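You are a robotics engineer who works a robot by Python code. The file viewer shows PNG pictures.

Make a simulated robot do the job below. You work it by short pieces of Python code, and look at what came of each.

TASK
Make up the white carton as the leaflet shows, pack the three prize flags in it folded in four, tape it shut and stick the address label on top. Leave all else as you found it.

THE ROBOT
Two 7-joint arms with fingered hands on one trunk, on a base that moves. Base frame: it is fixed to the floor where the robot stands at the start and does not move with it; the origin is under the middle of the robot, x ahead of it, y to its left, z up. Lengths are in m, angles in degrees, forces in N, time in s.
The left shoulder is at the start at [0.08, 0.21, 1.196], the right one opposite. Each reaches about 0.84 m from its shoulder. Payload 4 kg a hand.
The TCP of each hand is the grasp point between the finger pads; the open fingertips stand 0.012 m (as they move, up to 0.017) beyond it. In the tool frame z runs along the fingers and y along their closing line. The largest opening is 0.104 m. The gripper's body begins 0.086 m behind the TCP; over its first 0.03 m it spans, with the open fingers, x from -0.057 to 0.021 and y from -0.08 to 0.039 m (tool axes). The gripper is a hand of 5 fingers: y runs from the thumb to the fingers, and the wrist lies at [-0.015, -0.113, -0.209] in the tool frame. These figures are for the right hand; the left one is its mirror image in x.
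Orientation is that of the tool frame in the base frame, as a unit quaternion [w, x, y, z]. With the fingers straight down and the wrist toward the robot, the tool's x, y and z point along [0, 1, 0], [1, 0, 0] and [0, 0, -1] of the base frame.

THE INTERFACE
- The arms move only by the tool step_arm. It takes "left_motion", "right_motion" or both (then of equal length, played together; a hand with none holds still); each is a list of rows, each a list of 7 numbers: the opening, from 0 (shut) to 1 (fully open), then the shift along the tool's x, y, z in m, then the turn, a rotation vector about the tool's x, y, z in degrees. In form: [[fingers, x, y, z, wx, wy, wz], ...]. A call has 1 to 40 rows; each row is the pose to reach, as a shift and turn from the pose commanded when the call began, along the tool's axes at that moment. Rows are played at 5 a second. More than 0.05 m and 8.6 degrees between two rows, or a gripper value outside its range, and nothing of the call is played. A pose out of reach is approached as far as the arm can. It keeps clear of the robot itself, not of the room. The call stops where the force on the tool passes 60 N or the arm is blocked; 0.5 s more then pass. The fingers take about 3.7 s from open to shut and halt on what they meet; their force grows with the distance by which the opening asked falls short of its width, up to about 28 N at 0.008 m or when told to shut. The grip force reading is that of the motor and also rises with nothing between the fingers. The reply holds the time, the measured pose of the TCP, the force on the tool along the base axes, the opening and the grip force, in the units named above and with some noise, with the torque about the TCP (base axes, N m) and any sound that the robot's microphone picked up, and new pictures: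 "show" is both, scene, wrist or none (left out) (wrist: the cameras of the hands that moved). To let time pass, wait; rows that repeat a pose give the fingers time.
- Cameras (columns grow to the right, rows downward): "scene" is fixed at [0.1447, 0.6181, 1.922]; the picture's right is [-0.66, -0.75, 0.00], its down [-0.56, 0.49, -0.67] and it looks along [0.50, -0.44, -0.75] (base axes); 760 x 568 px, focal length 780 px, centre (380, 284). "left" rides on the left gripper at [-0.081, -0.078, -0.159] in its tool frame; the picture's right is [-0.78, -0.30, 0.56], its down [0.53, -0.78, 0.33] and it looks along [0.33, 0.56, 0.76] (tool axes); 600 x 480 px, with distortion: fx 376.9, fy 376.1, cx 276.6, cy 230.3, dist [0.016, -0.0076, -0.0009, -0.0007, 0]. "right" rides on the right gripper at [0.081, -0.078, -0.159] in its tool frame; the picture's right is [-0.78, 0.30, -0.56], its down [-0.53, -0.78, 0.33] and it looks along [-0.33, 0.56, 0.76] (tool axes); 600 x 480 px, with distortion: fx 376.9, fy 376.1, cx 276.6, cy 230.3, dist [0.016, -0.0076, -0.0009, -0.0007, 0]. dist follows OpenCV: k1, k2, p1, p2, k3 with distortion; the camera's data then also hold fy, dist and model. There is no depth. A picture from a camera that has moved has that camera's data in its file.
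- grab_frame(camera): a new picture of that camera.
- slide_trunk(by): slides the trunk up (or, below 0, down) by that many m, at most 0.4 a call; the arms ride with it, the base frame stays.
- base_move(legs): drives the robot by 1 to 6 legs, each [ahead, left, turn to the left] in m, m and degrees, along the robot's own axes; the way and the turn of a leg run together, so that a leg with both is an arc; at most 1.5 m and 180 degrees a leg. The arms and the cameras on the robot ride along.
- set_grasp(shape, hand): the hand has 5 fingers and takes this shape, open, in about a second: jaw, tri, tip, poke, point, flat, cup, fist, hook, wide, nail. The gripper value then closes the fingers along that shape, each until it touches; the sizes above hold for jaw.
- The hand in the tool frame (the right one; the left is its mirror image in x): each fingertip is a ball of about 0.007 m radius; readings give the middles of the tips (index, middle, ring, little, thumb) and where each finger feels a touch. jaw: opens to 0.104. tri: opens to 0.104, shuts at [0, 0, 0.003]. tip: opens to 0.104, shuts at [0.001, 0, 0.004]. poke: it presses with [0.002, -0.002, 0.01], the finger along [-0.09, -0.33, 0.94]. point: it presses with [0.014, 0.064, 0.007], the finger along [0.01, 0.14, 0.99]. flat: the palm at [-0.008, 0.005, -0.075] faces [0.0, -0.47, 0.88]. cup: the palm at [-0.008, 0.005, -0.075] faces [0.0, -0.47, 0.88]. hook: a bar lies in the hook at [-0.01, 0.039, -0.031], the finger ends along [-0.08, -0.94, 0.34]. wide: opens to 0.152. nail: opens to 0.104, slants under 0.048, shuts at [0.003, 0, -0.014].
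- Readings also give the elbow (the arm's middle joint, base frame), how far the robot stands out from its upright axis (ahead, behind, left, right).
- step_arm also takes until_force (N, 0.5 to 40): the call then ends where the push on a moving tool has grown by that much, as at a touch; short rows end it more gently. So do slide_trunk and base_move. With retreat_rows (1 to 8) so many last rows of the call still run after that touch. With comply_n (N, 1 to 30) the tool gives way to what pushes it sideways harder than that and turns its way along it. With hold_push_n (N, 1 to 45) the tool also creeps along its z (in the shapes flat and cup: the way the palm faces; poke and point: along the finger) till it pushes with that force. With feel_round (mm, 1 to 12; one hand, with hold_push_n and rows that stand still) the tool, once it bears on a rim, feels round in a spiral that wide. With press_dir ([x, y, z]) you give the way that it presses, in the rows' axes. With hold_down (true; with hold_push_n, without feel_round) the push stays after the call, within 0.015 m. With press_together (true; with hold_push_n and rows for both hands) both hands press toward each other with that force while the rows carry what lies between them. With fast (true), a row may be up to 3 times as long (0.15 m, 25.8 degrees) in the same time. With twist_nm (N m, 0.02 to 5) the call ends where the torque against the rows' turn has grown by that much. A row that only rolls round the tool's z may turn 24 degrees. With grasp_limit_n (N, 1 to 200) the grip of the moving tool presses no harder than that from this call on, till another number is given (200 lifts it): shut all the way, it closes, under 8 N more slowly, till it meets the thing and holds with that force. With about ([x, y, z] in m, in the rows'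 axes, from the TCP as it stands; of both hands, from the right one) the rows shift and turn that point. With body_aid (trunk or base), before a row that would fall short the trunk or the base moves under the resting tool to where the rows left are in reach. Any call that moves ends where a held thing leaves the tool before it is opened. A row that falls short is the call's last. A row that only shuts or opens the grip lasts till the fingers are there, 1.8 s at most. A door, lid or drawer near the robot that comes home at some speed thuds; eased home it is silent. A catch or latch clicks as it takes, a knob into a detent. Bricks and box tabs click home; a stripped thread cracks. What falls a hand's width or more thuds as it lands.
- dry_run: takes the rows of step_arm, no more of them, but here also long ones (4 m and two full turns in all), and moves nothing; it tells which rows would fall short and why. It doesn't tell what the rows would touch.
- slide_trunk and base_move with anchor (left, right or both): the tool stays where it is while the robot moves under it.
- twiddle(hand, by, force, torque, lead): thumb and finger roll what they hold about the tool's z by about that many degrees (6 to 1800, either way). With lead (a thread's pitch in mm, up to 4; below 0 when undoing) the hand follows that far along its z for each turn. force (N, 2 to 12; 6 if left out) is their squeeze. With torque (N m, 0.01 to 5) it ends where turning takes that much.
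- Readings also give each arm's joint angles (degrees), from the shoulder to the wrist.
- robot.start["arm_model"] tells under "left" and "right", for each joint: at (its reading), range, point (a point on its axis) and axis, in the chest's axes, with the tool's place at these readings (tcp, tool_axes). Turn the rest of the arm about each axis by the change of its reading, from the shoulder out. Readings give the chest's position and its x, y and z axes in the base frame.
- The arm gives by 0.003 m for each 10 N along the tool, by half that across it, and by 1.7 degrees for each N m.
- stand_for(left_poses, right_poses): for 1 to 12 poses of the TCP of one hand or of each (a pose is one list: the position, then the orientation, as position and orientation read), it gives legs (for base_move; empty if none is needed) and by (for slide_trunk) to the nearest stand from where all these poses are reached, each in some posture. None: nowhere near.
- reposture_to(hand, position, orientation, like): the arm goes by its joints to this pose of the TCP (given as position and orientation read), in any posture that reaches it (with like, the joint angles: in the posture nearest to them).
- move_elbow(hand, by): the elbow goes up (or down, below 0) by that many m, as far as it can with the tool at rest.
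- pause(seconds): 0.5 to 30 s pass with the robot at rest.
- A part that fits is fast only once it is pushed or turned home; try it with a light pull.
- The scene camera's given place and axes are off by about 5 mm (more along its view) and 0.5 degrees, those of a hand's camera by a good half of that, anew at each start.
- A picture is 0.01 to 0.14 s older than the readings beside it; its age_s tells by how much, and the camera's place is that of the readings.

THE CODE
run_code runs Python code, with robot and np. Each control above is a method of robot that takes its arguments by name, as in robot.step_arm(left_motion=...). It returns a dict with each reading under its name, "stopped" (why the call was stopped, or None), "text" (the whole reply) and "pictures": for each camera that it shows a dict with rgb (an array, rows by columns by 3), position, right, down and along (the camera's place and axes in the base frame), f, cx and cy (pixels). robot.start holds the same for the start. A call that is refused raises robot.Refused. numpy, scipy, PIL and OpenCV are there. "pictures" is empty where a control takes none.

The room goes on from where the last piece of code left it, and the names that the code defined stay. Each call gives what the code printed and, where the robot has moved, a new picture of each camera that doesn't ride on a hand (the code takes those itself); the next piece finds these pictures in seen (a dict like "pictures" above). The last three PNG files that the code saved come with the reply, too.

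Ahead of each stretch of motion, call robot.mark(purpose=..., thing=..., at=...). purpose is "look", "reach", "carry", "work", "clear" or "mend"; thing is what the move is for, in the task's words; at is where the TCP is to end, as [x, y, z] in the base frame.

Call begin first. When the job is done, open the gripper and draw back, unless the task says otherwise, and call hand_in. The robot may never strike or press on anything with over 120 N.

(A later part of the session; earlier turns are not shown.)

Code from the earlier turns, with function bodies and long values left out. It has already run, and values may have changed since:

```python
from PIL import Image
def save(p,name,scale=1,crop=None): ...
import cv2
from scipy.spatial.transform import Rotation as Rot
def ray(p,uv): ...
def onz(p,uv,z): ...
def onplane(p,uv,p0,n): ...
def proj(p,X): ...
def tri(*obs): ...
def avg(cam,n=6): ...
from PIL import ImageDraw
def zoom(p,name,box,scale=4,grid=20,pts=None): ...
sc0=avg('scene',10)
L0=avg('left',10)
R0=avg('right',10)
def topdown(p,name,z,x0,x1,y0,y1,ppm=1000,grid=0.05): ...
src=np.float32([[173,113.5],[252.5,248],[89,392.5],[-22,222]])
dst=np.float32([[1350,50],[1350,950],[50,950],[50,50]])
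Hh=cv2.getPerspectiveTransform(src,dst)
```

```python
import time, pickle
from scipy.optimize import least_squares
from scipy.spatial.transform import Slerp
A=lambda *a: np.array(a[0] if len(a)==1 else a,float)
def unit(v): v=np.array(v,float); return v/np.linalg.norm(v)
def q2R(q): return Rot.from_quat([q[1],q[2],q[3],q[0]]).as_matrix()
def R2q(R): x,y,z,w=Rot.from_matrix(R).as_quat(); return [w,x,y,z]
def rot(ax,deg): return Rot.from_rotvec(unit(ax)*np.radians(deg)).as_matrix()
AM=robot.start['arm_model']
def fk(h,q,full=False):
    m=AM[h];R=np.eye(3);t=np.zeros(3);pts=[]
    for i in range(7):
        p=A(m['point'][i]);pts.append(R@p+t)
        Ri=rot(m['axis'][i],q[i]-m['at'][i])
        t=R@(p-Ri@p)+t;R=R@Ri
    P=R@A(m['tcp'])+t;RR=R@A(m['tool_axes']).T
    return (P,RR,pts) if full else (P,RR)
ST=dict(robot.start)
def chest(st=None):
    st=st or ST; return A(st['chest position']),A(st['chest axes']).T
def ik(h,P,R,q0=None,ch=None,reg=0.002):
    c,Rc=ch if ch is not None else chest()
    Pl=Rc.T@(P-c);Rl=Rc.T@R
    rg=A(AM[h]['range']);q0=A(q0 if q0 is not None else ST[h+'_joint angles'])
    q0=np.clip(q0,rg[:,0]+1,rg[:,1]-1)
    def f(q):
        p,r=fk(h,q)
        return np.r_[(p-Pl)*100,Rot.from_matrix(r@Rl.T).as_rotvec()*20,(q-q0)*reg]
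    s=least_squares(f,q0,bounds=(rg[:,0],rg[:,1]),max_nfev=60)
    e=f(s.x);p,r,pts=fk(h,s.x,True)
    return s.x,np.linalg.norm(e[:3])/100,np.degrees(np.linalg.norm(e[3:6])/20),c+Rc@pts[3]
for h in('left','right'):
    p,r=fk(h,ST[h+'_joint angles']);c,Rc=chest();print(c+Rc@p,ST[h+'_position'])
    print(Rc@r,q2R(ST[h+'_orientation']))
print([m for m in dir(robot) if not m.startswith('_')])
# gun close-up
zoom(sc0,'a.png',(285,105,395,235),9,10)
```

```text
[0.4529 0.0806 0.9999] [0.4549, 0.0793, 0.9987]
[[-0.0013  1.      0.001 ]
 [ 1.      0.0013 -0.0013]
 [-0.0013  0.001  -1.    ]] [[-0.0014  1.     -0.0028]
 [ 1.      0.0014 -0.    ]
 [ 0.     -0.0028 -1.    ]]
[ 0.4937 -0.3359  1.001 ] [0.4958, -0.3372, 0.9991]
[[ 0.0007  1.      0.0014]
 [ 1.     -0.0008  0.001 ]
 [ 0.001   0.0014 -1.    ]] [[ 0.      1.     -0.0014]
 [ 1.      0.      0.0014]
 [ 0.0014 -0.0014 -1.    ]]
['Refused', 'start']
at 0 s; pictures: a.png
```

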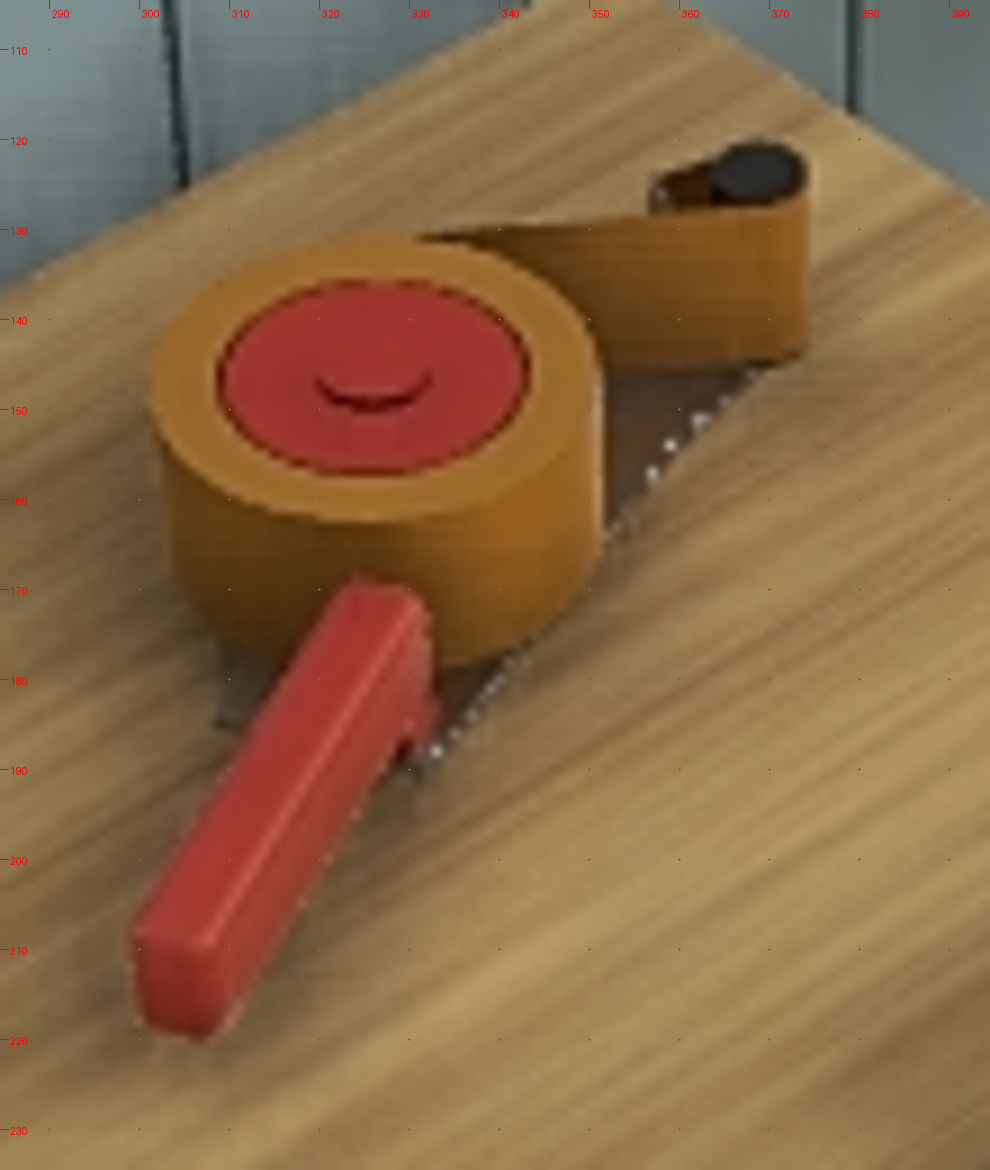

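```python
CMD={h:(A(ST[h+'_position']),q2R(ST[h+'_orientation'])) for h in('left','right')}
OP={'left':1.0,'right':1.0}
LOG=[]
def meas(h): return A(ST[h+'_position']),q2R(ST[h+'_orientation'])
def upd(r):
    for k,v in r.items():
        if k not in('pictures','text','stopped'): ST[k]=v
    ST['text']=r['text'];ST['stopped']=r.get('stopped')
    return r
def sync(*hs):
    for h in hs or('left','right'): CMD[h]=meas(h)
def brief(r,hs=('left','right')):
    print('t',r.get('time_s'),'stopped:',r.get('stopped'))
    for h in hs:
        P,R=meas(h);dP=P-CMD[h][0];dR=np.degrees(Rot.from_matrix(R@CMD[h][1].T).magnitude())
        print(' ',h[0],'P',P,'err',(dP*1000).round(1),'%.1fdeg'%dR,'F',r.get(h+'_ft_force'),'T',r.get(h+'_torque'),'open',r.get(h+'_opening'),'gf',r.get(h+'_grasp_force'),'q',[int(x) for x in r[h+'_joint angles']])
    known=('time_s','left_position','left_orientation','left_ft','left_torque','left_opening','left_grasp','left_shape','left_fingertips','left_joint','left_elbow','right_position','right_orientation','right_ft','right_torque','right_opening','right_grasp','right_shape','right_fingertips','right_joint','right_elbow','trunk travel','robot x','stands out','chest ')
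    for l in r['text'].split('\n'):
        if not l.startswith(known): print('  |',l)
def interp(a,b,s,about=None):
    (P0,R0),(P1,R1)=a,b
    R=Rot.from_rotvec(Rot.from_matrix(R1@R0.T).as_rotvec()*s).as_matrix()@R0
    if about is None: return P0+(P1-P0)*s,R
    ab=A(about);c=(P0+R0@ab)*(1-s)+(P1+R1@ab)*s
    return c-R@ab,R
def dist(a,b): return np.linalg.norm(a[0]-b[0]),np.degrees(Rot.from_matrix(a[1]@b[1].T).magnitude())
def line(a,b,n=None,v=0.035,w=7.5,about=None):
    d,t=dist(a,b)
    n=n or max(1,int(np.ceil(max(d/v,t/w))))
    return [interp(a,b,(i+1)/n,about) for i in range(n)]
def path(h,way,v=0.035,w=7.5,n=None,about=None,start=None,smooth=0):
    # even-paced polyline through the waypoints, corners optionally rounded
    ps=[start or CMD[h]]+list(way);fine=[ps[0]]
    for a,b in zip(ps[:-1],ps[1:]):
        d,t=dist(a,b);fine+=line(a,b,max(1,int(np.ceil(max(d/v,t/w)*10))),about=about)
    if smooth:
        P=np.array([f[0] for f in fine]);k=int(smooth*10);Q=P.copy()
        for i in range(len(P)):
            m=min(k,i,len(P)-1-i);Q[i]=P[i-m:i+m+1].mean(0)
        fine=[(Q[i],fine[i][1]) for i in range(len(P))]
    c=np.r_[0,np.cumsum([max(dist(a,b)[0]/v,dist(a,b)[1]/w) for a,b in zip(fine[:-1],fine[1:])])]
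    n=n or max(1,int(np.ceil(c[-1]-1e-6)));out=[]
    for i in range(n):
        s=c[-1]*(i+1)/n;j=min(max(np.searchsorted(c,s),1),len(c)-1)
        out.append(interp(fine[j-1],fine[j],min(1,(s-c[j-1])/max(c[j]-c[j-1],1e-9))))
    return out
def rows(h,poses,op=None):
    P0,R0=CMD[h];n=len(poses)
    if op is None: op=OP[h]
    ops=list(op) if hasattr(op,'__len__') else [op]*n
    return [[float(np.clip(o,0,1))]+list(map(float,R0.T@(P-P0)))+list(map(float,np.degrees(Rot.from_matrix(R0.T@R).as_rotvec()))) for (P,R),o in zip(poses,ops)]
def play(left=None,right=None,lo=None,ro=None,quiet=False,**kw):
    d={}
    if left is not None and right is not None and len(left)!=len(right):
        n=max(len(left),len(right))
        if hasattr(lo,'__len__'): lo=list(lo)+[lo[-1]]*(n-len(lo))
        if hasattr(ro,'__len__'): ro=list(ro)+[ro[-1]]*(n-len(ro))
        left=list(left)+[left[-1]]*(n-len(left));right=list(right)+[right[-1]]*(n-len(right))
    n=len(left if left is not None else right)
    if n>40:
        sl=lambda x,a,b: x[a:b] if (x is not None and hasattr(x,'__len__')) else x
        r=play(sl(left,0,40),sl(right,0,40),sl(lo,0,40),sl(ro,0,40),True,**kw)
        if r['stopped']: brief(r); return r
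        return play(sl(left,40,n),sl(right,40,n),sl(lo,40,n),sl(ro,40,n),quiet,**kw)
    hs=[]
    for h,ps,o in(('left',left,lo),('right',right,ro)):
        if ps is not None: d[h+'_motion']=rows(h,ps,o);hs.append(h)
    r=upd(robot.step_arm(**d,**kw))
    for h,ps in(('left',left),('right',right)):
        if ps is not None:
            CMD[h]=ps[-1];OP[h]=d[h+'_motion'][-1][0]
    if not quiet: brief(r,hs)
    if r['stopped'] or kw.get('hold_push_n') or kw.get('comply_n'): sync(*hs)
    else:
        for h in hs:
            e=dist(CMD[h],meas(h))
            if e[0]>0.012 or e[1]>4: print('!! off command',h,e)
    LOG.append((r.get('time_s'),hs,kw,r['stopped']))
    return r
def dry(left=None,right=None):
    d={}
    for h,ps in(('left',left),('right',right)):
        if ps is not None: d[h+'_motion']=rows(h,ps)
    r=robot.dry_run(**d);print(r['text']);return r
def drive(legs,**kw):
    r=upd(robot.base_move(legs=legs,**kw));sync();brief(r);print(ST['robot x, y, heading'],ST['chest position']);return r
def trunk(by,**kw):
    r=upd(robot.slide_trunk(by=by,**kw));sync();brief(r);print(ST['chest position']);return r
def shape(h,s):
    r=upd(robot.set_grasp(shape=s,hand=h));OP[h]=1.0;print(h,s,r[h+'_fingertips'],r.get('stopped'));return r
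def mark(p,t,at): robot.mark(purpose=p,thing=t,at=[round(float(x),3) for x in at])
PN=unit([0,-0.47,0.883]);PF=unit([0,0.883,0.47])
def Rpalm(n,f):
    n=unit(n);f=A(f);f=unit(f-n*(f@n))
    return np.stack([np.cross(f,n),f,n],1)@np.stack([np.cross(PF,PN),PF,PN],1).T
def Rzy(z,y):
    z=unit(z);y=A(y);y=unit(y-z*(y@z));return np.stack([np.cross(y,z),y,z],1)
def at(X,R,pt): return A(X)-R@A(pt),R
def check(h,poses,ch=None,q0=None,every=1):
    q=A(q0 if q0 is not None else ST[h+'_joint angles']);rg=A(AM[h]['range'])
    for i,(P,R) in enumerate(poses):
        q,e,a,el=ik(h,P,R,q,ch)
        if i%every==0 or i==len(poses)-1 or e>0.003: print(h[0],i,q.round(0),'err %.3f %.1f'%(e,a),'margin %.0f'%np.min(np.minimum(q-rg[:,0],rg[:,1]-q)),'elbow',el.round(2))
    return q
tip=A(0,0.105,-0.02)
for bx in(0.2,0.28):
  ch=(A(bx,0.05,1.196),np.eye(3));print(bx)
  Rr=Rpalm([0,0.94,0.34],[0.26,0.33,-0.91]);Rl=Rpalm([0,-0.87,0.5],[0.26,-0.48,-0.84])
  check('right',[at([0.81,-0.18,0.808],Rr,tip),at([0.81,0.0,0.97],Rpalm([0,1,0],[0.2,0,-1]),tip),at([0.81,0.0,0.83],Rpalm([0,1,0],[0,0,-1]),tip),at([0.88,0.0,0.95],Rpalm([0,1,0],[1,0,0]),tip)],ch)
  check('left',[at([0.81,0.28,0.808],Rl,tip),at([0.81,0.28,0.83],Rpalm([0,-1,0],[0,0,-1]),tip),at([0.88,0.28,0.95],Rpalm([0,-1,0],[1,0,0]),tip)],ch)
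```

```text
0.2
r 0 [ 35.  45. -28.  59.  66. -91.  82.] err 0.000 0.0 margin 24 elbow [ 0.43 -0.28  0.97]
r 1 [   7.   67.  -35.   68.   55. -100.  126.] err 0.000 0.0 margin 15 elbow [ 0.54 -0.2   1.06]
r 2 [  4.  61. -36.  48.  55. -91. 115.] err 0.000 0.0 margin 24 elbow [ 0.53 -0.19  1.04]
r 3 [ 20.  14. -44.  83.  21.  -3.  79.] err 0.000 0.0 margin 64 elbow [ 0.33 -0.19  0.9 ]
l 0 [  -2.   69.   94.   50.  -29. -108.   40.] err 0.000 0.0 margin 7 elbow [0.56 0.23 1.09]
l 1 [ -15.   74.   76.   48.  -47. -102.   60.] err 0.000 0.0 margin 13 elbow [0.55 0.17 1.11]
l 2 [-34.  62. 117.  83.  29. -88. -27.] err 0.000 0.0 margin 27 elbow [0.49 0.09 1.06]
0.28
r 0 [ 47.  32. -33.  80.  65. -98.  86.] err 0.000 0.0 margin 17 elbow [ 0.45 -0.27  0.93]
r 1 [  11.   59.  -37.   90.   56. -107.  137.] err 0.000 0.0 margin 8 elbow [ 0.6  -0.22  1.03]
r 2 [ 11.  49. -41.  74.  53. -97. 126.] err 0.000 0.0 margin 18 elbow [ 0.57 -0.21  0.99]
r 3 [ -3.  -4. -18.  97.  55.  -6.  34.] err 0.000 0.1 margin 50 elbow [ 0.32 -0.17  0.9 ]
l 0 [  -9.   73.  107.   73.  -44. -115.   23.] err 0.000 0.0 margin 0 elbow [0.64 0.2  1.11]
l 1 [ -27.   76.   90.   75.  -59. -105.   44.] err 0.000 0.0 margin 10 elbow [0.61 0.11 1.12]
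l 2 [ -34.   68.  132.   98.   23. -105.  -36.] err 0.000 0.0 margin 10 elbow [0.58 0.09 1.1 ]
at 0 s; pictures: none, as the robot has not moved
```

```python
PICS={'sc0':sc0,'L0':L0,'R0':R0}
mark('reach','white carton',[0.68,0.13,1.0])
r=drive([[0.22,0.05,0]])
PICS['L1']=L1=avg('left');PICS['R1']=R1=avg('right');PICS['sc1']=avg('scene')
shape('left','flat');shape('right','flat')
print(ST['stands out'])
save(L1,'l.png',1.6);save(R1,'r.png',1.6)
```

```text
t 2.5 stopped: None
  l P [0.6755 0.13   0.9992] err [0. 0. 0.] 0.0deg F [-1.3, 0.2, 0.3] T [-0.13, -0.18, 0.01] open 0.1038 gf 0.0 q [-68, 52, 56, 116, -47, -97, -18]
  r P [ 0.7166 -0.2867  0.9993] err [0. 0. 0.] 0.0deg F [-0.2, 0.1, -0.7] T [-0.14, -0.02, -0.04] open 0.1038 gf 0.0 q [59, 50, -45, 105, 42, -97, 8]
[0.2143, 0.0523, -0.0] [0.2235, 0.0491, 1.1955]
left flat [[-0.0111, 0.0927, -0.0191], [0.0112, 0.1037, -0.0167], [0.0324, 0.0918, -0.0184], [0.0535, 0.0712, -0.0312], [-0.047, 0.052, -0.0448]] None
right flat [[0.0111, 0.092, -0.0196], [-0.01, 0.1037, -0.017], [-0.0319, 0.0945, -0.0202], [-0.0535, 0.0709, -0.0308], [0.0464, 0.0528, -0.0456]] None
[0.61, 0.27, 0.3, 0.48]
at 4 s; pictures: scene, l.png, r.png
```

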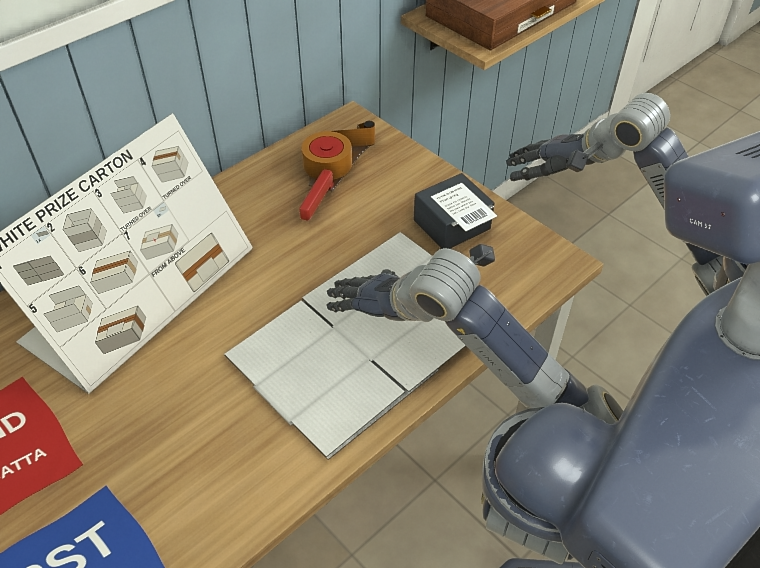

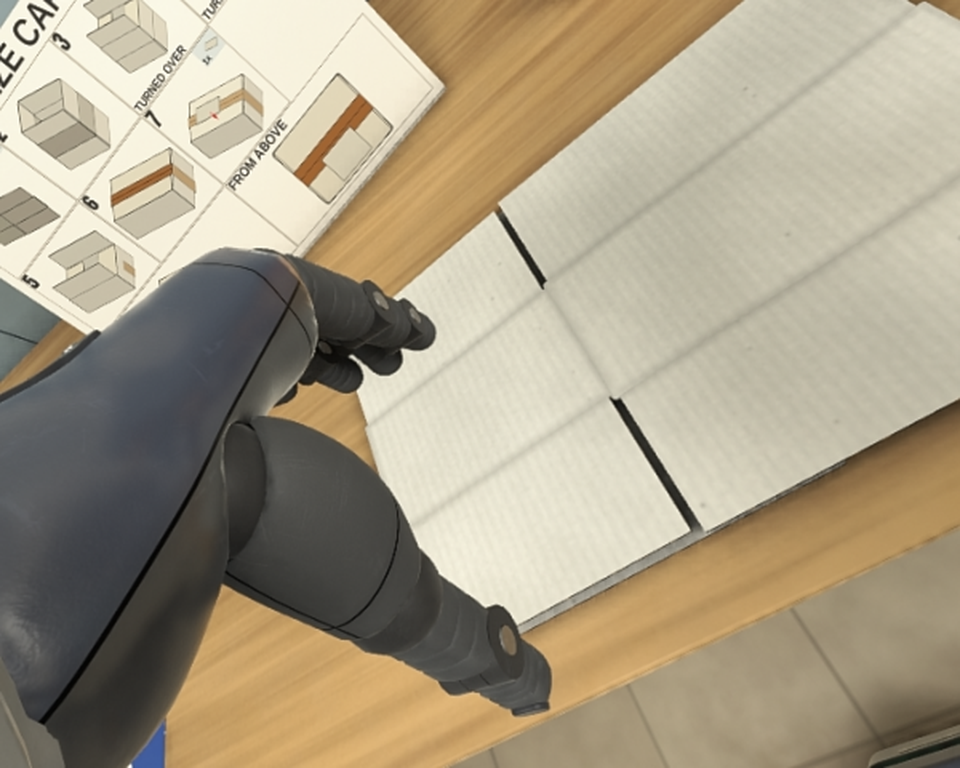

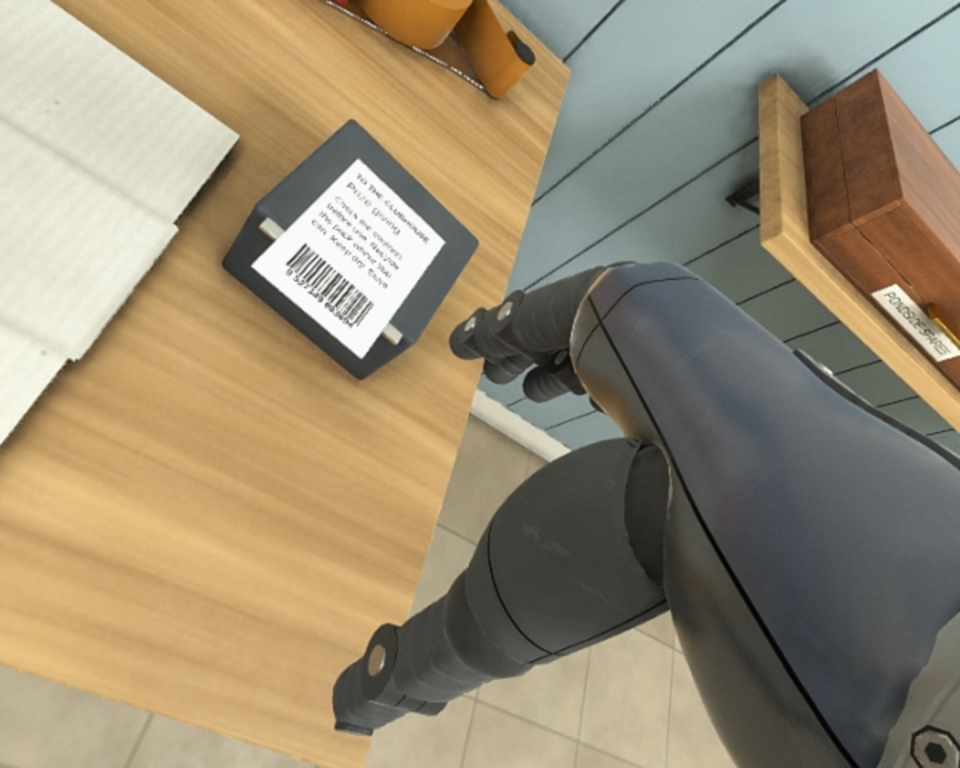

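```python
def patches(items,name,r=12,s=8,cols=8):
    n=len(items);rows_=(n+cols-1)//cols;W=(2*r+1)*s
    sheet=Image.new('RGB',(cols*(W+4),rows_*(W+4)),(0,0,0))
    for i,(lab,p,(u,v)) in enumerate(items):
        ui,vi=int(round(u)),int(round(v))
        im=Image.fromarray(p['rgb']).crop((ui-r,vi-r,ui+r+1,vi+r+1)).resize((W,W),Image.BICUBIC)
        d=ImageDraw.Draw(im);X=(u-ui+r+.5)*s;Y=(v-vi+r+.5)*s
        d.line([X-5,Y,X+5,Y],fill=(255,0,0));d.line([X,Y-5,X,Y+5],fill=(255,0,0));d.text((2,2),lab+' %.1f,%.1f'%(u,v),fill=(0,0,255))
        sheet.paste(im,((i%cols)*(W+4),(i//cols)*(W+4)))
    sheet.save(name)
k=1.6
f16=lambda u,v:(u/k-0.2,v/k-0.2)
OBS={
'slotfar':{'sc0':(332.5,326.5),'L0':(253,95),'L1':f16(545,288)},
'slotnear':{'sc0':(368.5,359.5),'L0':(273,135.5),'L1':f16(610,397)},
'slotfarend':{'sc0':(301.7,297.3),'L0':(237,60.7),'L1':f16(498,205)},
'slotnearend':{'sc0':(407.5,390),'L0':(301,180),'L1':f16(702,530)},
'rightnear':{'sc0':(506.5,311),'L0':(504.5,24.5),'R0':(80.7,92.3)},
'rightfar':{'sc0':(399.6,231.5),'R1':f16(239,135)},
'Cfar':{'sc0':(432.5,254.5),'R1':f16(178,228),'R0':(168.5,3.3),'L1':f16(921,2)},
'Cnear':{'sc0':(471.5,283.3),'R0':(130,46.3),'R1':f16(77,359)},
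'leftfar':{'sc0':(223.7,353.5),'L0':(165.7,135.5)},
'leftnear':{'sc0':(326,456),'L0':(200,260)},
'Afar':{'sc0':(252.7,385),'L1':f16(366,429)},
'tabcorner':{'sc0':(602.7,263),'R0':(260,253)},
'tabfar':{'sc0':(352.5,100.3),'R1':f16(571,69)},
'labNR':{'sc0':(496.3,215.5),'R0':(260,55.3),'R1':f16(362,358)},
'labNL':{'sc0':(465.3,230.3),'R0':(209.3,3.5),'R1':f16(252,265)},
'labFR':{'sc0':(461.3,182),'R0':(297,19),'R1':f16(445,244)},
'labFL':{'sc0':(430.2,195.5),'R1':f16(359,159)},
'leafR':{'sc0':(252,247.3),'L0':(221,11),'L1':f16(445,89)},
'leafL':{'sc0':(88.3,392.7),'L0':(90.3,175.3)},
}
it=[(n+' '+c,PICS[c],uv) for n,o in OBS.items() for c,uv in o.items()]
patches(it,'a.png',r=9,s=8,cols=9)
```

```text
at 4 s; pictures: a.png
```

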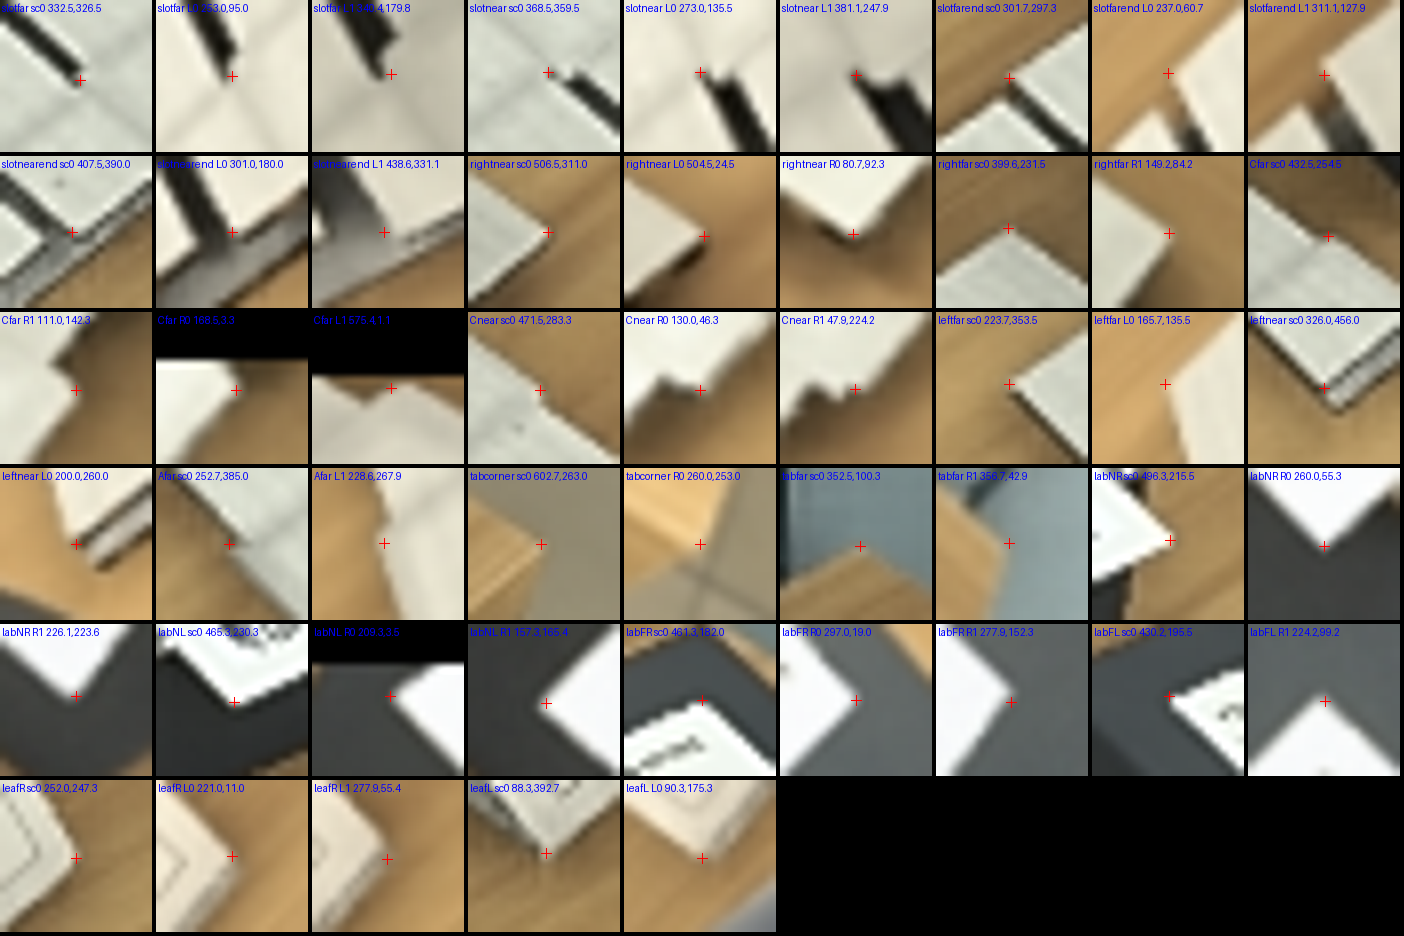

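```python
OBS['slotfar']['L1']=(339.2,180.3);OBS['slotnearend']['sc0']=(407.7,390.8);OBS['slotnearend']['L1']=(439.2,332);OBS['slotnearend']['L0']=(301,180.6)
OBS['Cnear']['R1']=(47.2,225)
CAL={'sc':np.zeros(6),'L':np.zeros(6),'R':np.zeros(6)}
def camkey(n): return 'sc' if n.startswith('sc') else n[0]
def corr(p,x):
    B=np.stack([p['right'],p['down'],p['along']],1);U,_,Vt=np.linalg.svd(B);B=U@Vt
    B2=B@Rot.from_rotvec(x[3:]).as_matrix();q=dict(p)
    q['position']=A(p['position'])+B@x[:3];q['right'],q['down'],q['along']=B2.T;return q
def C(n): return corr(PICS[n],CAL[camkey(n)])
KNOWN=[]  # (pic, uv, X, sigma)
def ba(OBS,verbose=True,zfix={}):
    names=list(OBS);X0=np.array([tri(*[(C(c),uv) for c,uv in OBS[n].items()])[0] for n in names])
    ks=['sc','L','R']
    def f(x):
        cal={k:x[6*i:6*i+6] for i,k in enumerate(ks)};X=x[18:].reshape(-1,3);res=[];cache={}
        def cam(c):
            if c not in cache: cache[c]=corr(PICS[c],cal[camkey(c)])
            return cache[c]
        for n,Xi in zip(names,X):
            for c,uv in OBS[n].items(): res+=list((proj(cam(c),Xi)[0]-uv)/0.7)
            if n in zfix: res.append((Xi[2]-zfix[n])/0.001)
        for c,uv,Xi,s in KNOWN: res+=list((proj(cam(c),Xi)[0]-uv)/s)
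        res+=list(cal['sc'][:3]/A(.004,.004,.008))+list(cal['sc'][3:]/np.radians(.4))
        for k in 'LR': res+=list(cal[k][:3]/A(.002,.002,.004))+list(cal[k][3:]/np.radians(.25))
        return np.array(res)
    s=least_squares(f,np.r_[np.concatenate([CAL[k] for k in ks]),X0.ravel()],x_scale=0.01,loss='soft_l1')
    for i,k in enumerate(ks): CAL[k]=s.x[6*i:6*i+6];print(k,CAL[k][:3]*1000,np.degrees(CAL[k][3:]))
    X=dict(zip(names,s.x[18:].reshape(-1,3)));print('rms',np.sqrt(np.mean(s.fun**2)))
    if verbose:
        for n in names: print(n,X[n],[(c,(proj(C(c),X[n])[0]-uv).round(1).tolist()) for c,uv in OBS[n].items()])
    return X
XX=ba(OBS)
def snap(name,n=4):
    cam={'sc':'scene','L':'left','R':'right'}[camkey(name)];PICS[name]=avg(cam,n);return C(name)
def tips(h):
    P,R=meas(h);return P+A(ST[h+'_fingertips'])@R.T
s2=snap('sc2');l2=snap('L2');r2=snap('R2')
zoom(s2,'a.png',(310,130,640,350),4,0,pts=np.r_[tips('left'),tips('right')])
zoom(l2,'b.png',(0,0,600,480),1.6,0,pts=tips('left'))
```

```text
sc [0.4043 3.1565 4.1445] [-0.1734  0.1603 -0.2813]
L [ 0.0935  0.0489 -2.9501] [-0.0478  0.0673  0.2934]
R [ 0.2269 -0.7066  0.7799] [ 0.1283 -0.0349  0.062 ]
rms 0.43782590019002626
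slotfar [0.8499 0.1036 0.8202] [('sc0', [-0.1, 0.5]), ('L0', [-0.5, -0.1]), ('L1', [0.3, -0.2])]
slotnear [0.7541 0.1009 0.8196] [('sc0', [0.0, -0.3]), ('L0', [0.3, 0.0]), ('L1', [-0.2, 0.2])]
slotfarend [0.9402 0.1028 0.8221] [('sc0', [0.2, -0.1]), ('L0', [0.2, 0.4]), ('L1', [-0.3, -0.2])]
slotnearend [0.6626 0.0933 0.8188] [('sc0', [-0.2, -0.4]), ('L0', [0.1, 0.1]), ('L1', [-0.0, 0.1])]
rightnear [ 0.6705 -0.1597  0.8191] [('sc0', [0.1, 0.2]), ('L0', [-0.1, -0.1]), ('R0', [-0.0, 0.1])]
rightfar [ 0.9505 -0.1498  0.822 ] [('sc0', [-0.1, -0.4]), ('R1', [-0.1, 0.1])]
Cfar [ 0.8638 -0.1571  0.8176] [('sc0', [-0.4, 0.2]), ('R1', [0.2, -0.2]), ('R0', [0.2, -0.2]), ('L1', [0.4, 0.3])]
Cnear [ 0.7605 -0.1607  0.819 ] [('sc0', [0.0, -0.1]), ('R0', [-0.7, -0.1]), ('R1', [0.3, 0.1])]
leftfar [0.9319 0.2815 0.8157] [('sc0', [-0.0, -0.2]), ('L0', [0.0, 0.2])]
leftnear [0.6591 0.2715 0.8131] [('sc0', [-0.0, -0.0]), ('L0', [0.0, 0.0])]
Afar [0.8434 0.2818 0.8125] [('sc0', [0.4, 1.4]), ('L1', [-0.3, -0.6])]
tabcorner [ 0.6357 -0.4001  0.8069] [('sc0', [0.0, 0.2]), ('R0', [0.1, -0.1])]
tabfar [ 1.3606 -0.3713  0.8137] [('sc0', [0.1, -0.6]), ('R1', [-0.4, 0.1])]
labNR [ 0.8176 -0.2788  0.8801] [('sc0', [-0.2, -0.2]), ('R0', [0.2, 0.0]), ('R1', [-0.2, 0.1])]
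labNL [ 0.8281 -0.204   0.8806] [('sc0', [-0.4, -0.1]), ('R0', [0.7, -0.0]), ('R1', [-0.4, 0.2])]
labFR [ 0.9268 -0.2947  0.8832] [('sc0', [0.4, 0.3]), ('R0', [0.1, 0.3]), ('R1', [-0.0, -0.6])]
labFL [ 0.9404 -0.2205  0.882 ] [('sc0', [0.0, 0.1]), ('R1', [0.0, -0.0])]
leafR [1.1132 0.0942 0.8133] [('sc0', [0.1, 0.3]), ('L0', [-0.0, 0.5]), ('L1', [-0.1, -0.8])]
leafL [1.0137 0.4977 0.8138] [('sc0', [-0.0, -0.0]), ('L0', [0.0, 0.0])]
at 4 s; pictures: a.png, b.png
```

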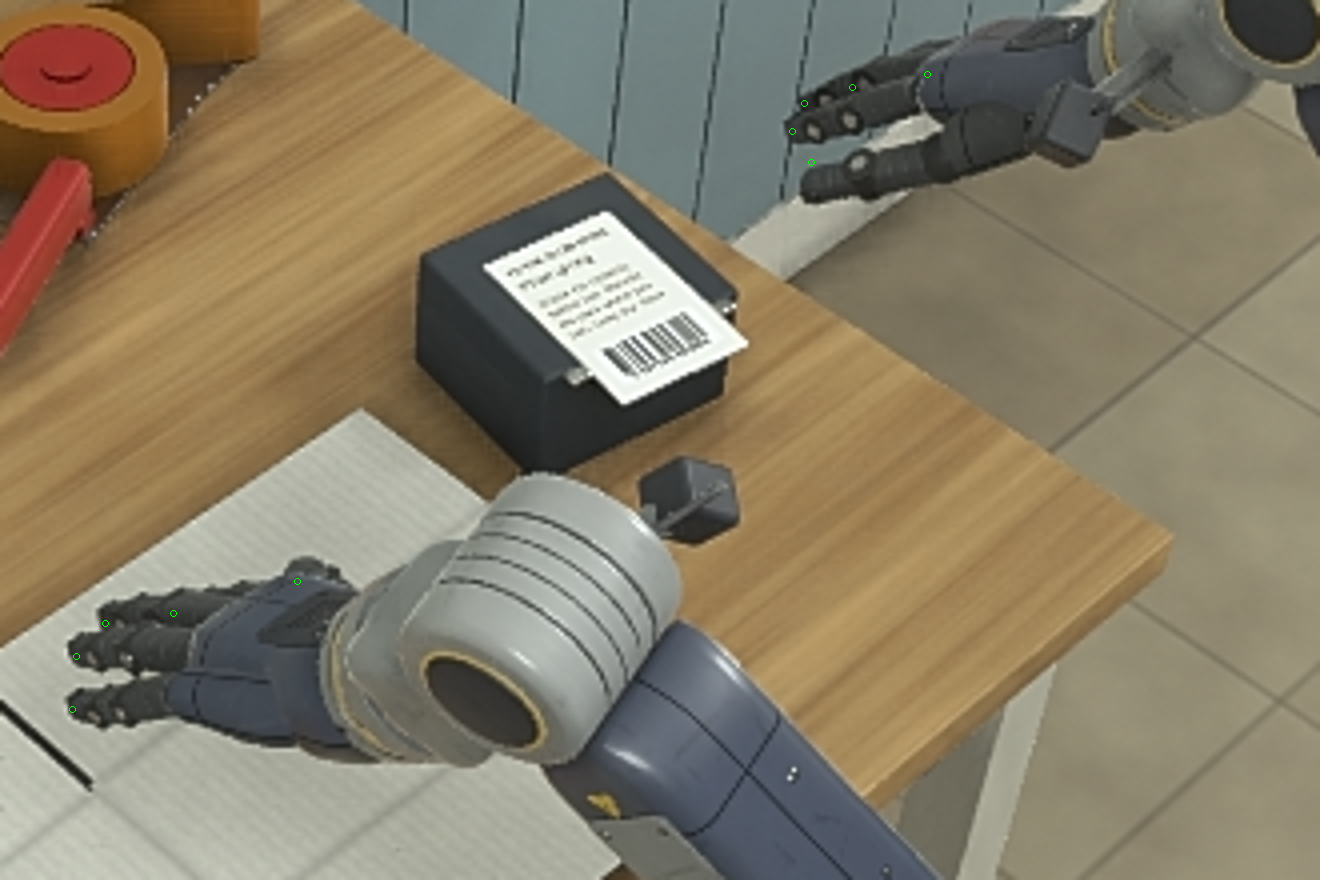

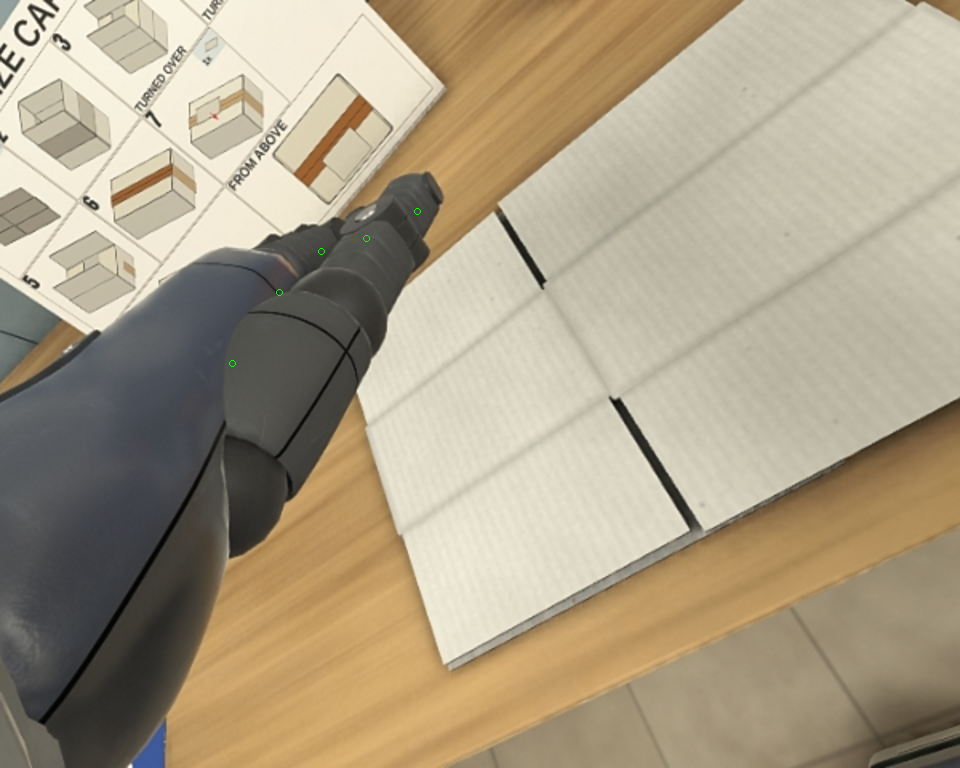

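```python
def iks(h,P,R,ch=None,n=24,show=True):
    rg=A(AM[h]['range']);rs=np.random.RandomState(0);out=[]
    for i in range(n):
        q0=rg[:,0]+(rg[:,1]-rg[:,0])*(0.15+0.7*rs.rand(7))
        q,e,a,el=ik(h,P,R,q0,ch,reg=0.0005)
        if e<0.002 and a<1 and not any(np.abs(q-o[0]).max()<14 for o in out): out.append((q,el,np.min(np.minimum(q-rg[:,0],rg[:,1]-q))))
    out.sort(key=lambda o:o[1][1])
    if show:
        for q,el,m in out: print(h[0],q.round(0),'elbow',el.round(2),'margin %.0f'%m)
    return out
yaw=1.9;U=rot([0,0,1],yaw)@A(1,0,0);V=rot([0,0,1],yaw)@A(0,1,0);Z=A(0,0,1)
def Rside(h,phi,lean,U=U,V=V):
    # flat hand, palm inward; phi: fingers tilted ahead from straight down; lean: wrist outward (palm turned upward)
    sg=1 if h=='right' else -1
    R=Rpalm(sg*V,-Z*np.cos(np.radians(phi))+U*np.sin(np.radians(phi)))
    return rot(U,sg*lean)@R
TIP={'right':A(-0.021,0.099,-0.0186),'left':A(0.021,0.099,-0.0186)}
Rl=Rside('left',25,30);Rr=Rside('right',25,30)
print(Rl@PN,Rl@PF,Rr@PN,Rr@PF)
pl=at([0.785,0.295,0.82],Rl,TIP['left']);pr=at([0.795,-0.175,0.82],Rr,TIP['right'])
iks('left',*pl);iks('right',*pr)
```

```text
[ 0.0287 -0.8655  0.5   ] [ 0.4374 -0.4389 -0.7849] [-0.0287  0.8655  0.5   ] [ 0.4074  0.4669 -0.7849]
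l [  -9.   60.   90.   71.  -11. -115.   36.] elbow [0.55 0.2  1.05] margin 0
l [  -6.   47.   70.   71.   13. -115.   50.] elbow [0.51 0.22 0.99] margin 0
l [   6.   36.   41.   71.   38. -109.   64.] elbow [0.46 0.26 0.94] margin 6
l [  15.   32.   25.   71.   48. -105.   69.] elbow [0.44 0.29 0.93] margin 10
l [  26.   31.    7.   71.   57. -100.   72.] elbow [0.42 0.32 0.93] margin 15
l [  34.   31.   -5.   71. -117.   96. -106.] elbow [0.41 0.34 0.93] margin 19
l [ 39.  31. -13.  71.  67. -94.  75.] elbow [0.41 0.35 0.93] margin 21
l [  52.   34.  -35.   71. -102.   87. -102.] elbow [0.39 0.39 0.94] margin 28
l [  60.   38.  -50.   71.  -93.   80. -101.] elbow [0.38 0.42 0.95] margin 35
l [ 68.  50. -75.  71. 106. -67.  77.] elbow [0.37 0.48 1.  ] margin 39
l [  51.   95. -147.   71. -147.  -49.   24.] elbow [0.48 0.5  1.24] margin 0
r [  47.   94. -147.   67. -148.  -52.   26.] elbow [ 0.5  -0.38  1.24] margin 0
r [ 62.  50. -71.  67. 105. -70.  75.] elbow [ 0.39 -0.37  1.  ] margin 45
r [  57.   43.  -54.   67.  -88.   79. -103.] elbow [ 0.39 -0.33  0.97] margin 36
r [  49.   37.  -36.   67. -100.   86. -104.] elbow [ 0.4  -0.29  0.95] margin 29
r [ 38.  34. -17.  67.  69. -93.  74.] elbow [ 0.42 -0.26  0.94] margin 22
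r [  29.   33.   -1.   67. -119.   98. -108.] elbow [ 0.43 -0.23  0.93] margin 17
r [  18.   34.   16.   67.   52. -102.   69.] elbow [ 0.45 -0.2   0.94] margin 13
r [   9.   37.   33.   67.   42. -107.   65.] elbow [ 0.47 -0.17  0.94] margin 8
r [  -0.   42.   52.   67.   28. -111.   58.] elbow [ 0.49 -0.14  0.96] margin 4
r [  -7.   51.   73.   67.    7. -115.   47.] elbow [ 0.53 -0.11  1.  ] margin 0
r [  -9.   60.   87.   67.  -10. -114.   37.] elbow [ 0.55 -0.1   1.04] margin 1
at 4 s; pictures: none, as the robot has not moved
```

```python
def repost(h,pose,like=None):
    kw=dict(hand=h,position=list(map(float,pose[0])),orientation=list(map(float,R2q(pose[1]))))
    if like is not None: kw['like']=list(map(float,like))
    r=upd(robot.reposture_to(**kw));CMD[h]=pose;brief(r,[h])
    if r['stopped']: sync(h)
    return r
Rl=Rside('left',25,32);Rr=Rside('right',25,-5)
pl=at([0.782,0.292,0.865],Rl,TIP['left'])
mark('reach','white carton',pl[0])
repost('left',pl,[55,40,-45,75,85,-83,77])
way=[at([0.785,-0.172,0.93],Rr,TIP['right']),at([0.79,-0.173,0.835],Rr,TIP['right'])]
pr=path('right',way,v=0.03,smooth=1,about=TIP['right'])
check('right',pr,every=5)
pts=np.array([P+R@A(t) for P,R in pr for t in ST['right_fingertips']]);print(pts.reshape(len(pr),5,3)[:,[1,3,4]].round(3).reshape(len(pr),9))
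```

```text
t 9.6 stopped: None
  l P [0.7687 0.2808 0.9662] err [ 0.5  0.2 -0.1] 0.1deg F [-3.8, -6.4, -4.3] T [-0.02, -0.76, 0.69] open 0.0 gf 0.1 q [67, 48, -66, 75, 101, -73, 84]
r 0 [  57.   50.  -44.  105.   41. -100.   16.] err 0.000 0.0 margin 15 elbow [ 0.41 -0.35  0.99]
r 5 [  42.   49.  -38.  101.   41. -108.   55.] err 0.000 0.0 margin 7 elbow [ 0.45 -0.31  0.99]
r 10 [  31.   47.  -29.   96.   43. -108.   88.] err 0.000 0.0 margin 7 elbow [ 0.47 -0.27  0.98]
r 15 [ 30.  33. -29.  90.  38. -93.  90.] err 0.000 0.0 margin 22 elbow [ 0.43 -0.24  0.94]
[[ 0.822 -0.288  1.012  0.786 -0.331  1.025  0.779 -0.236  1.045]
 [ 0.82  -0.279  1.006  0.782 -0.319  1.016  0.783 -0.225  1.044]
 [ 0.819 -0.269  0.999  0.777 -0.306  1.008  0.788 -0.216  1.043]
 [ 0.817 -0.26   0.992  0.772 -0.294  1.     0.792 -0.208  1.041]
 [ 0.815 -0.25   0.986  0.768 -0.281  0.993  0.797 -0.2    1.039]
 [ 0.813 -0.241  0.979  0.764 -0.268  0.985  0.801 -0.194  1.037]
 [ 0.811 -0.231  0.972  0.76  -0.254  0.978  0.805 -0.189  1.034]
 [ 0.809 -0.222  0.965  0.756 -0.241  0.971  0.809 -0.184  1.03 ]
 [ 0.807 -0.213  0.957  0.753 -0.227  0.965  0.812 -0.18   1.025]
 [ 0.804 -0.203  0.95   0.749 -0.214  0.959  0.815 -0.177  1.02 ]
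 [ 0.802 -0.194  0.943  0.746 -0.2    0.952  0.817 -0.174  1.014]
 [ 0.799 -0.185  0.935  0.744 -0.187  0.946  0.818 -0.172  1.007]
 [ 0.796 -0.177  0.918  0.741 -0.176  0.931  0.818 -0.171  0.99 ]
 [ 0.799 -0.176  0.89   0.744 -0.175  0.903  0.821 -0.17   0.962]
 [ 0.8   -0.176  0.862  0.745 -0.175  0.875  0.823 -0.17   0.934]
 [ 0.802 -0.177  0.834  0.747 -0.175  0.847  0.824 -0.171  0.906]]
at 10 s; pictures: scene
```

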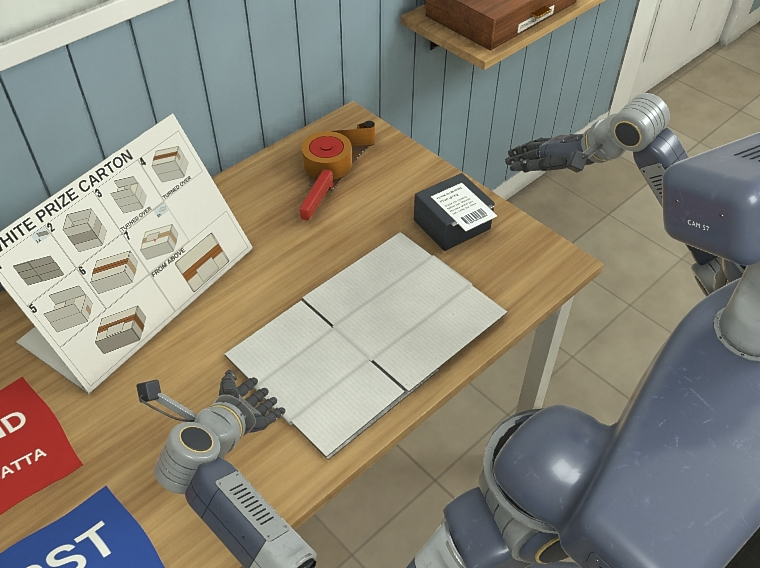

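```python
mark('reach','white carton',pr[-1][0])
pl2=line(CMD['left'],at([0.782,0.292,0.835],Rl,TIP['left']),len(pr))
r=play(pl2,pr)
print(ST['left_fingertips'],ST['right_fingertips'])
l=snap('L3');rr=snap('R3');s=snap('sc3')
zoom(l,'l.png',(0,0,600,480),1.6,0,pts=np.r_[tips('left'),[XX[k] for k in('Afar','slotfar','slotnear','leftnear','leftfar')]])
zoom(rr,'r.png',(0,0,600,480),1.6,0,pts=np.r_[tips('right'),[XX[k] for k in('Cfar','Cnear','slotfar','slotnear','rightnear','rightfar')]])
```

```text
t 13.8 stopped: None
  l P [0.7684 0.2812 0.9361] err [ 0.2  0.6 -0.2] 0.2deg F [-3.7, -5.2, -3.2] T [0.0, -0.62, 0.66] open 0.0 gf 0.0 q [67, 45, -66, 72, 100, -73, 79]
  r P [ 0.7729 -0.1022  0.9101] err [-0.6  1.6  0.7] 0.2deg F [1.1, -3.4, 3.9] T [-0.07, 0.41, 0.45] open 0.0 gf 0.0 q [29, 32, -28, 90, 37, -94, 90]
  | left joints allow a turn about the tool's z of: [140.0, -70.0]
  | right joints allow a turn about the tool's z of: [120.0, -190.0]
[[-0.0106, 0.0927, -0.0205], [0.011, 0.1067, -0.0194], [0.0322, 0.0978, -0.0242], [0.0547, 0.0753, -0.0351], [-0.0404, 0.0555, -0.0474]] [[0.0123, 0.0935, -0.021], [-0.0111, 0.1064, -0.0191], [-0.0335, 0.0975, -0.0241], [-0.0545, 0.0748, -0.0359], [0.0398, 0.0577, -0.0463]]
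at 14 s; pictures: scene, l.png, r.png
```

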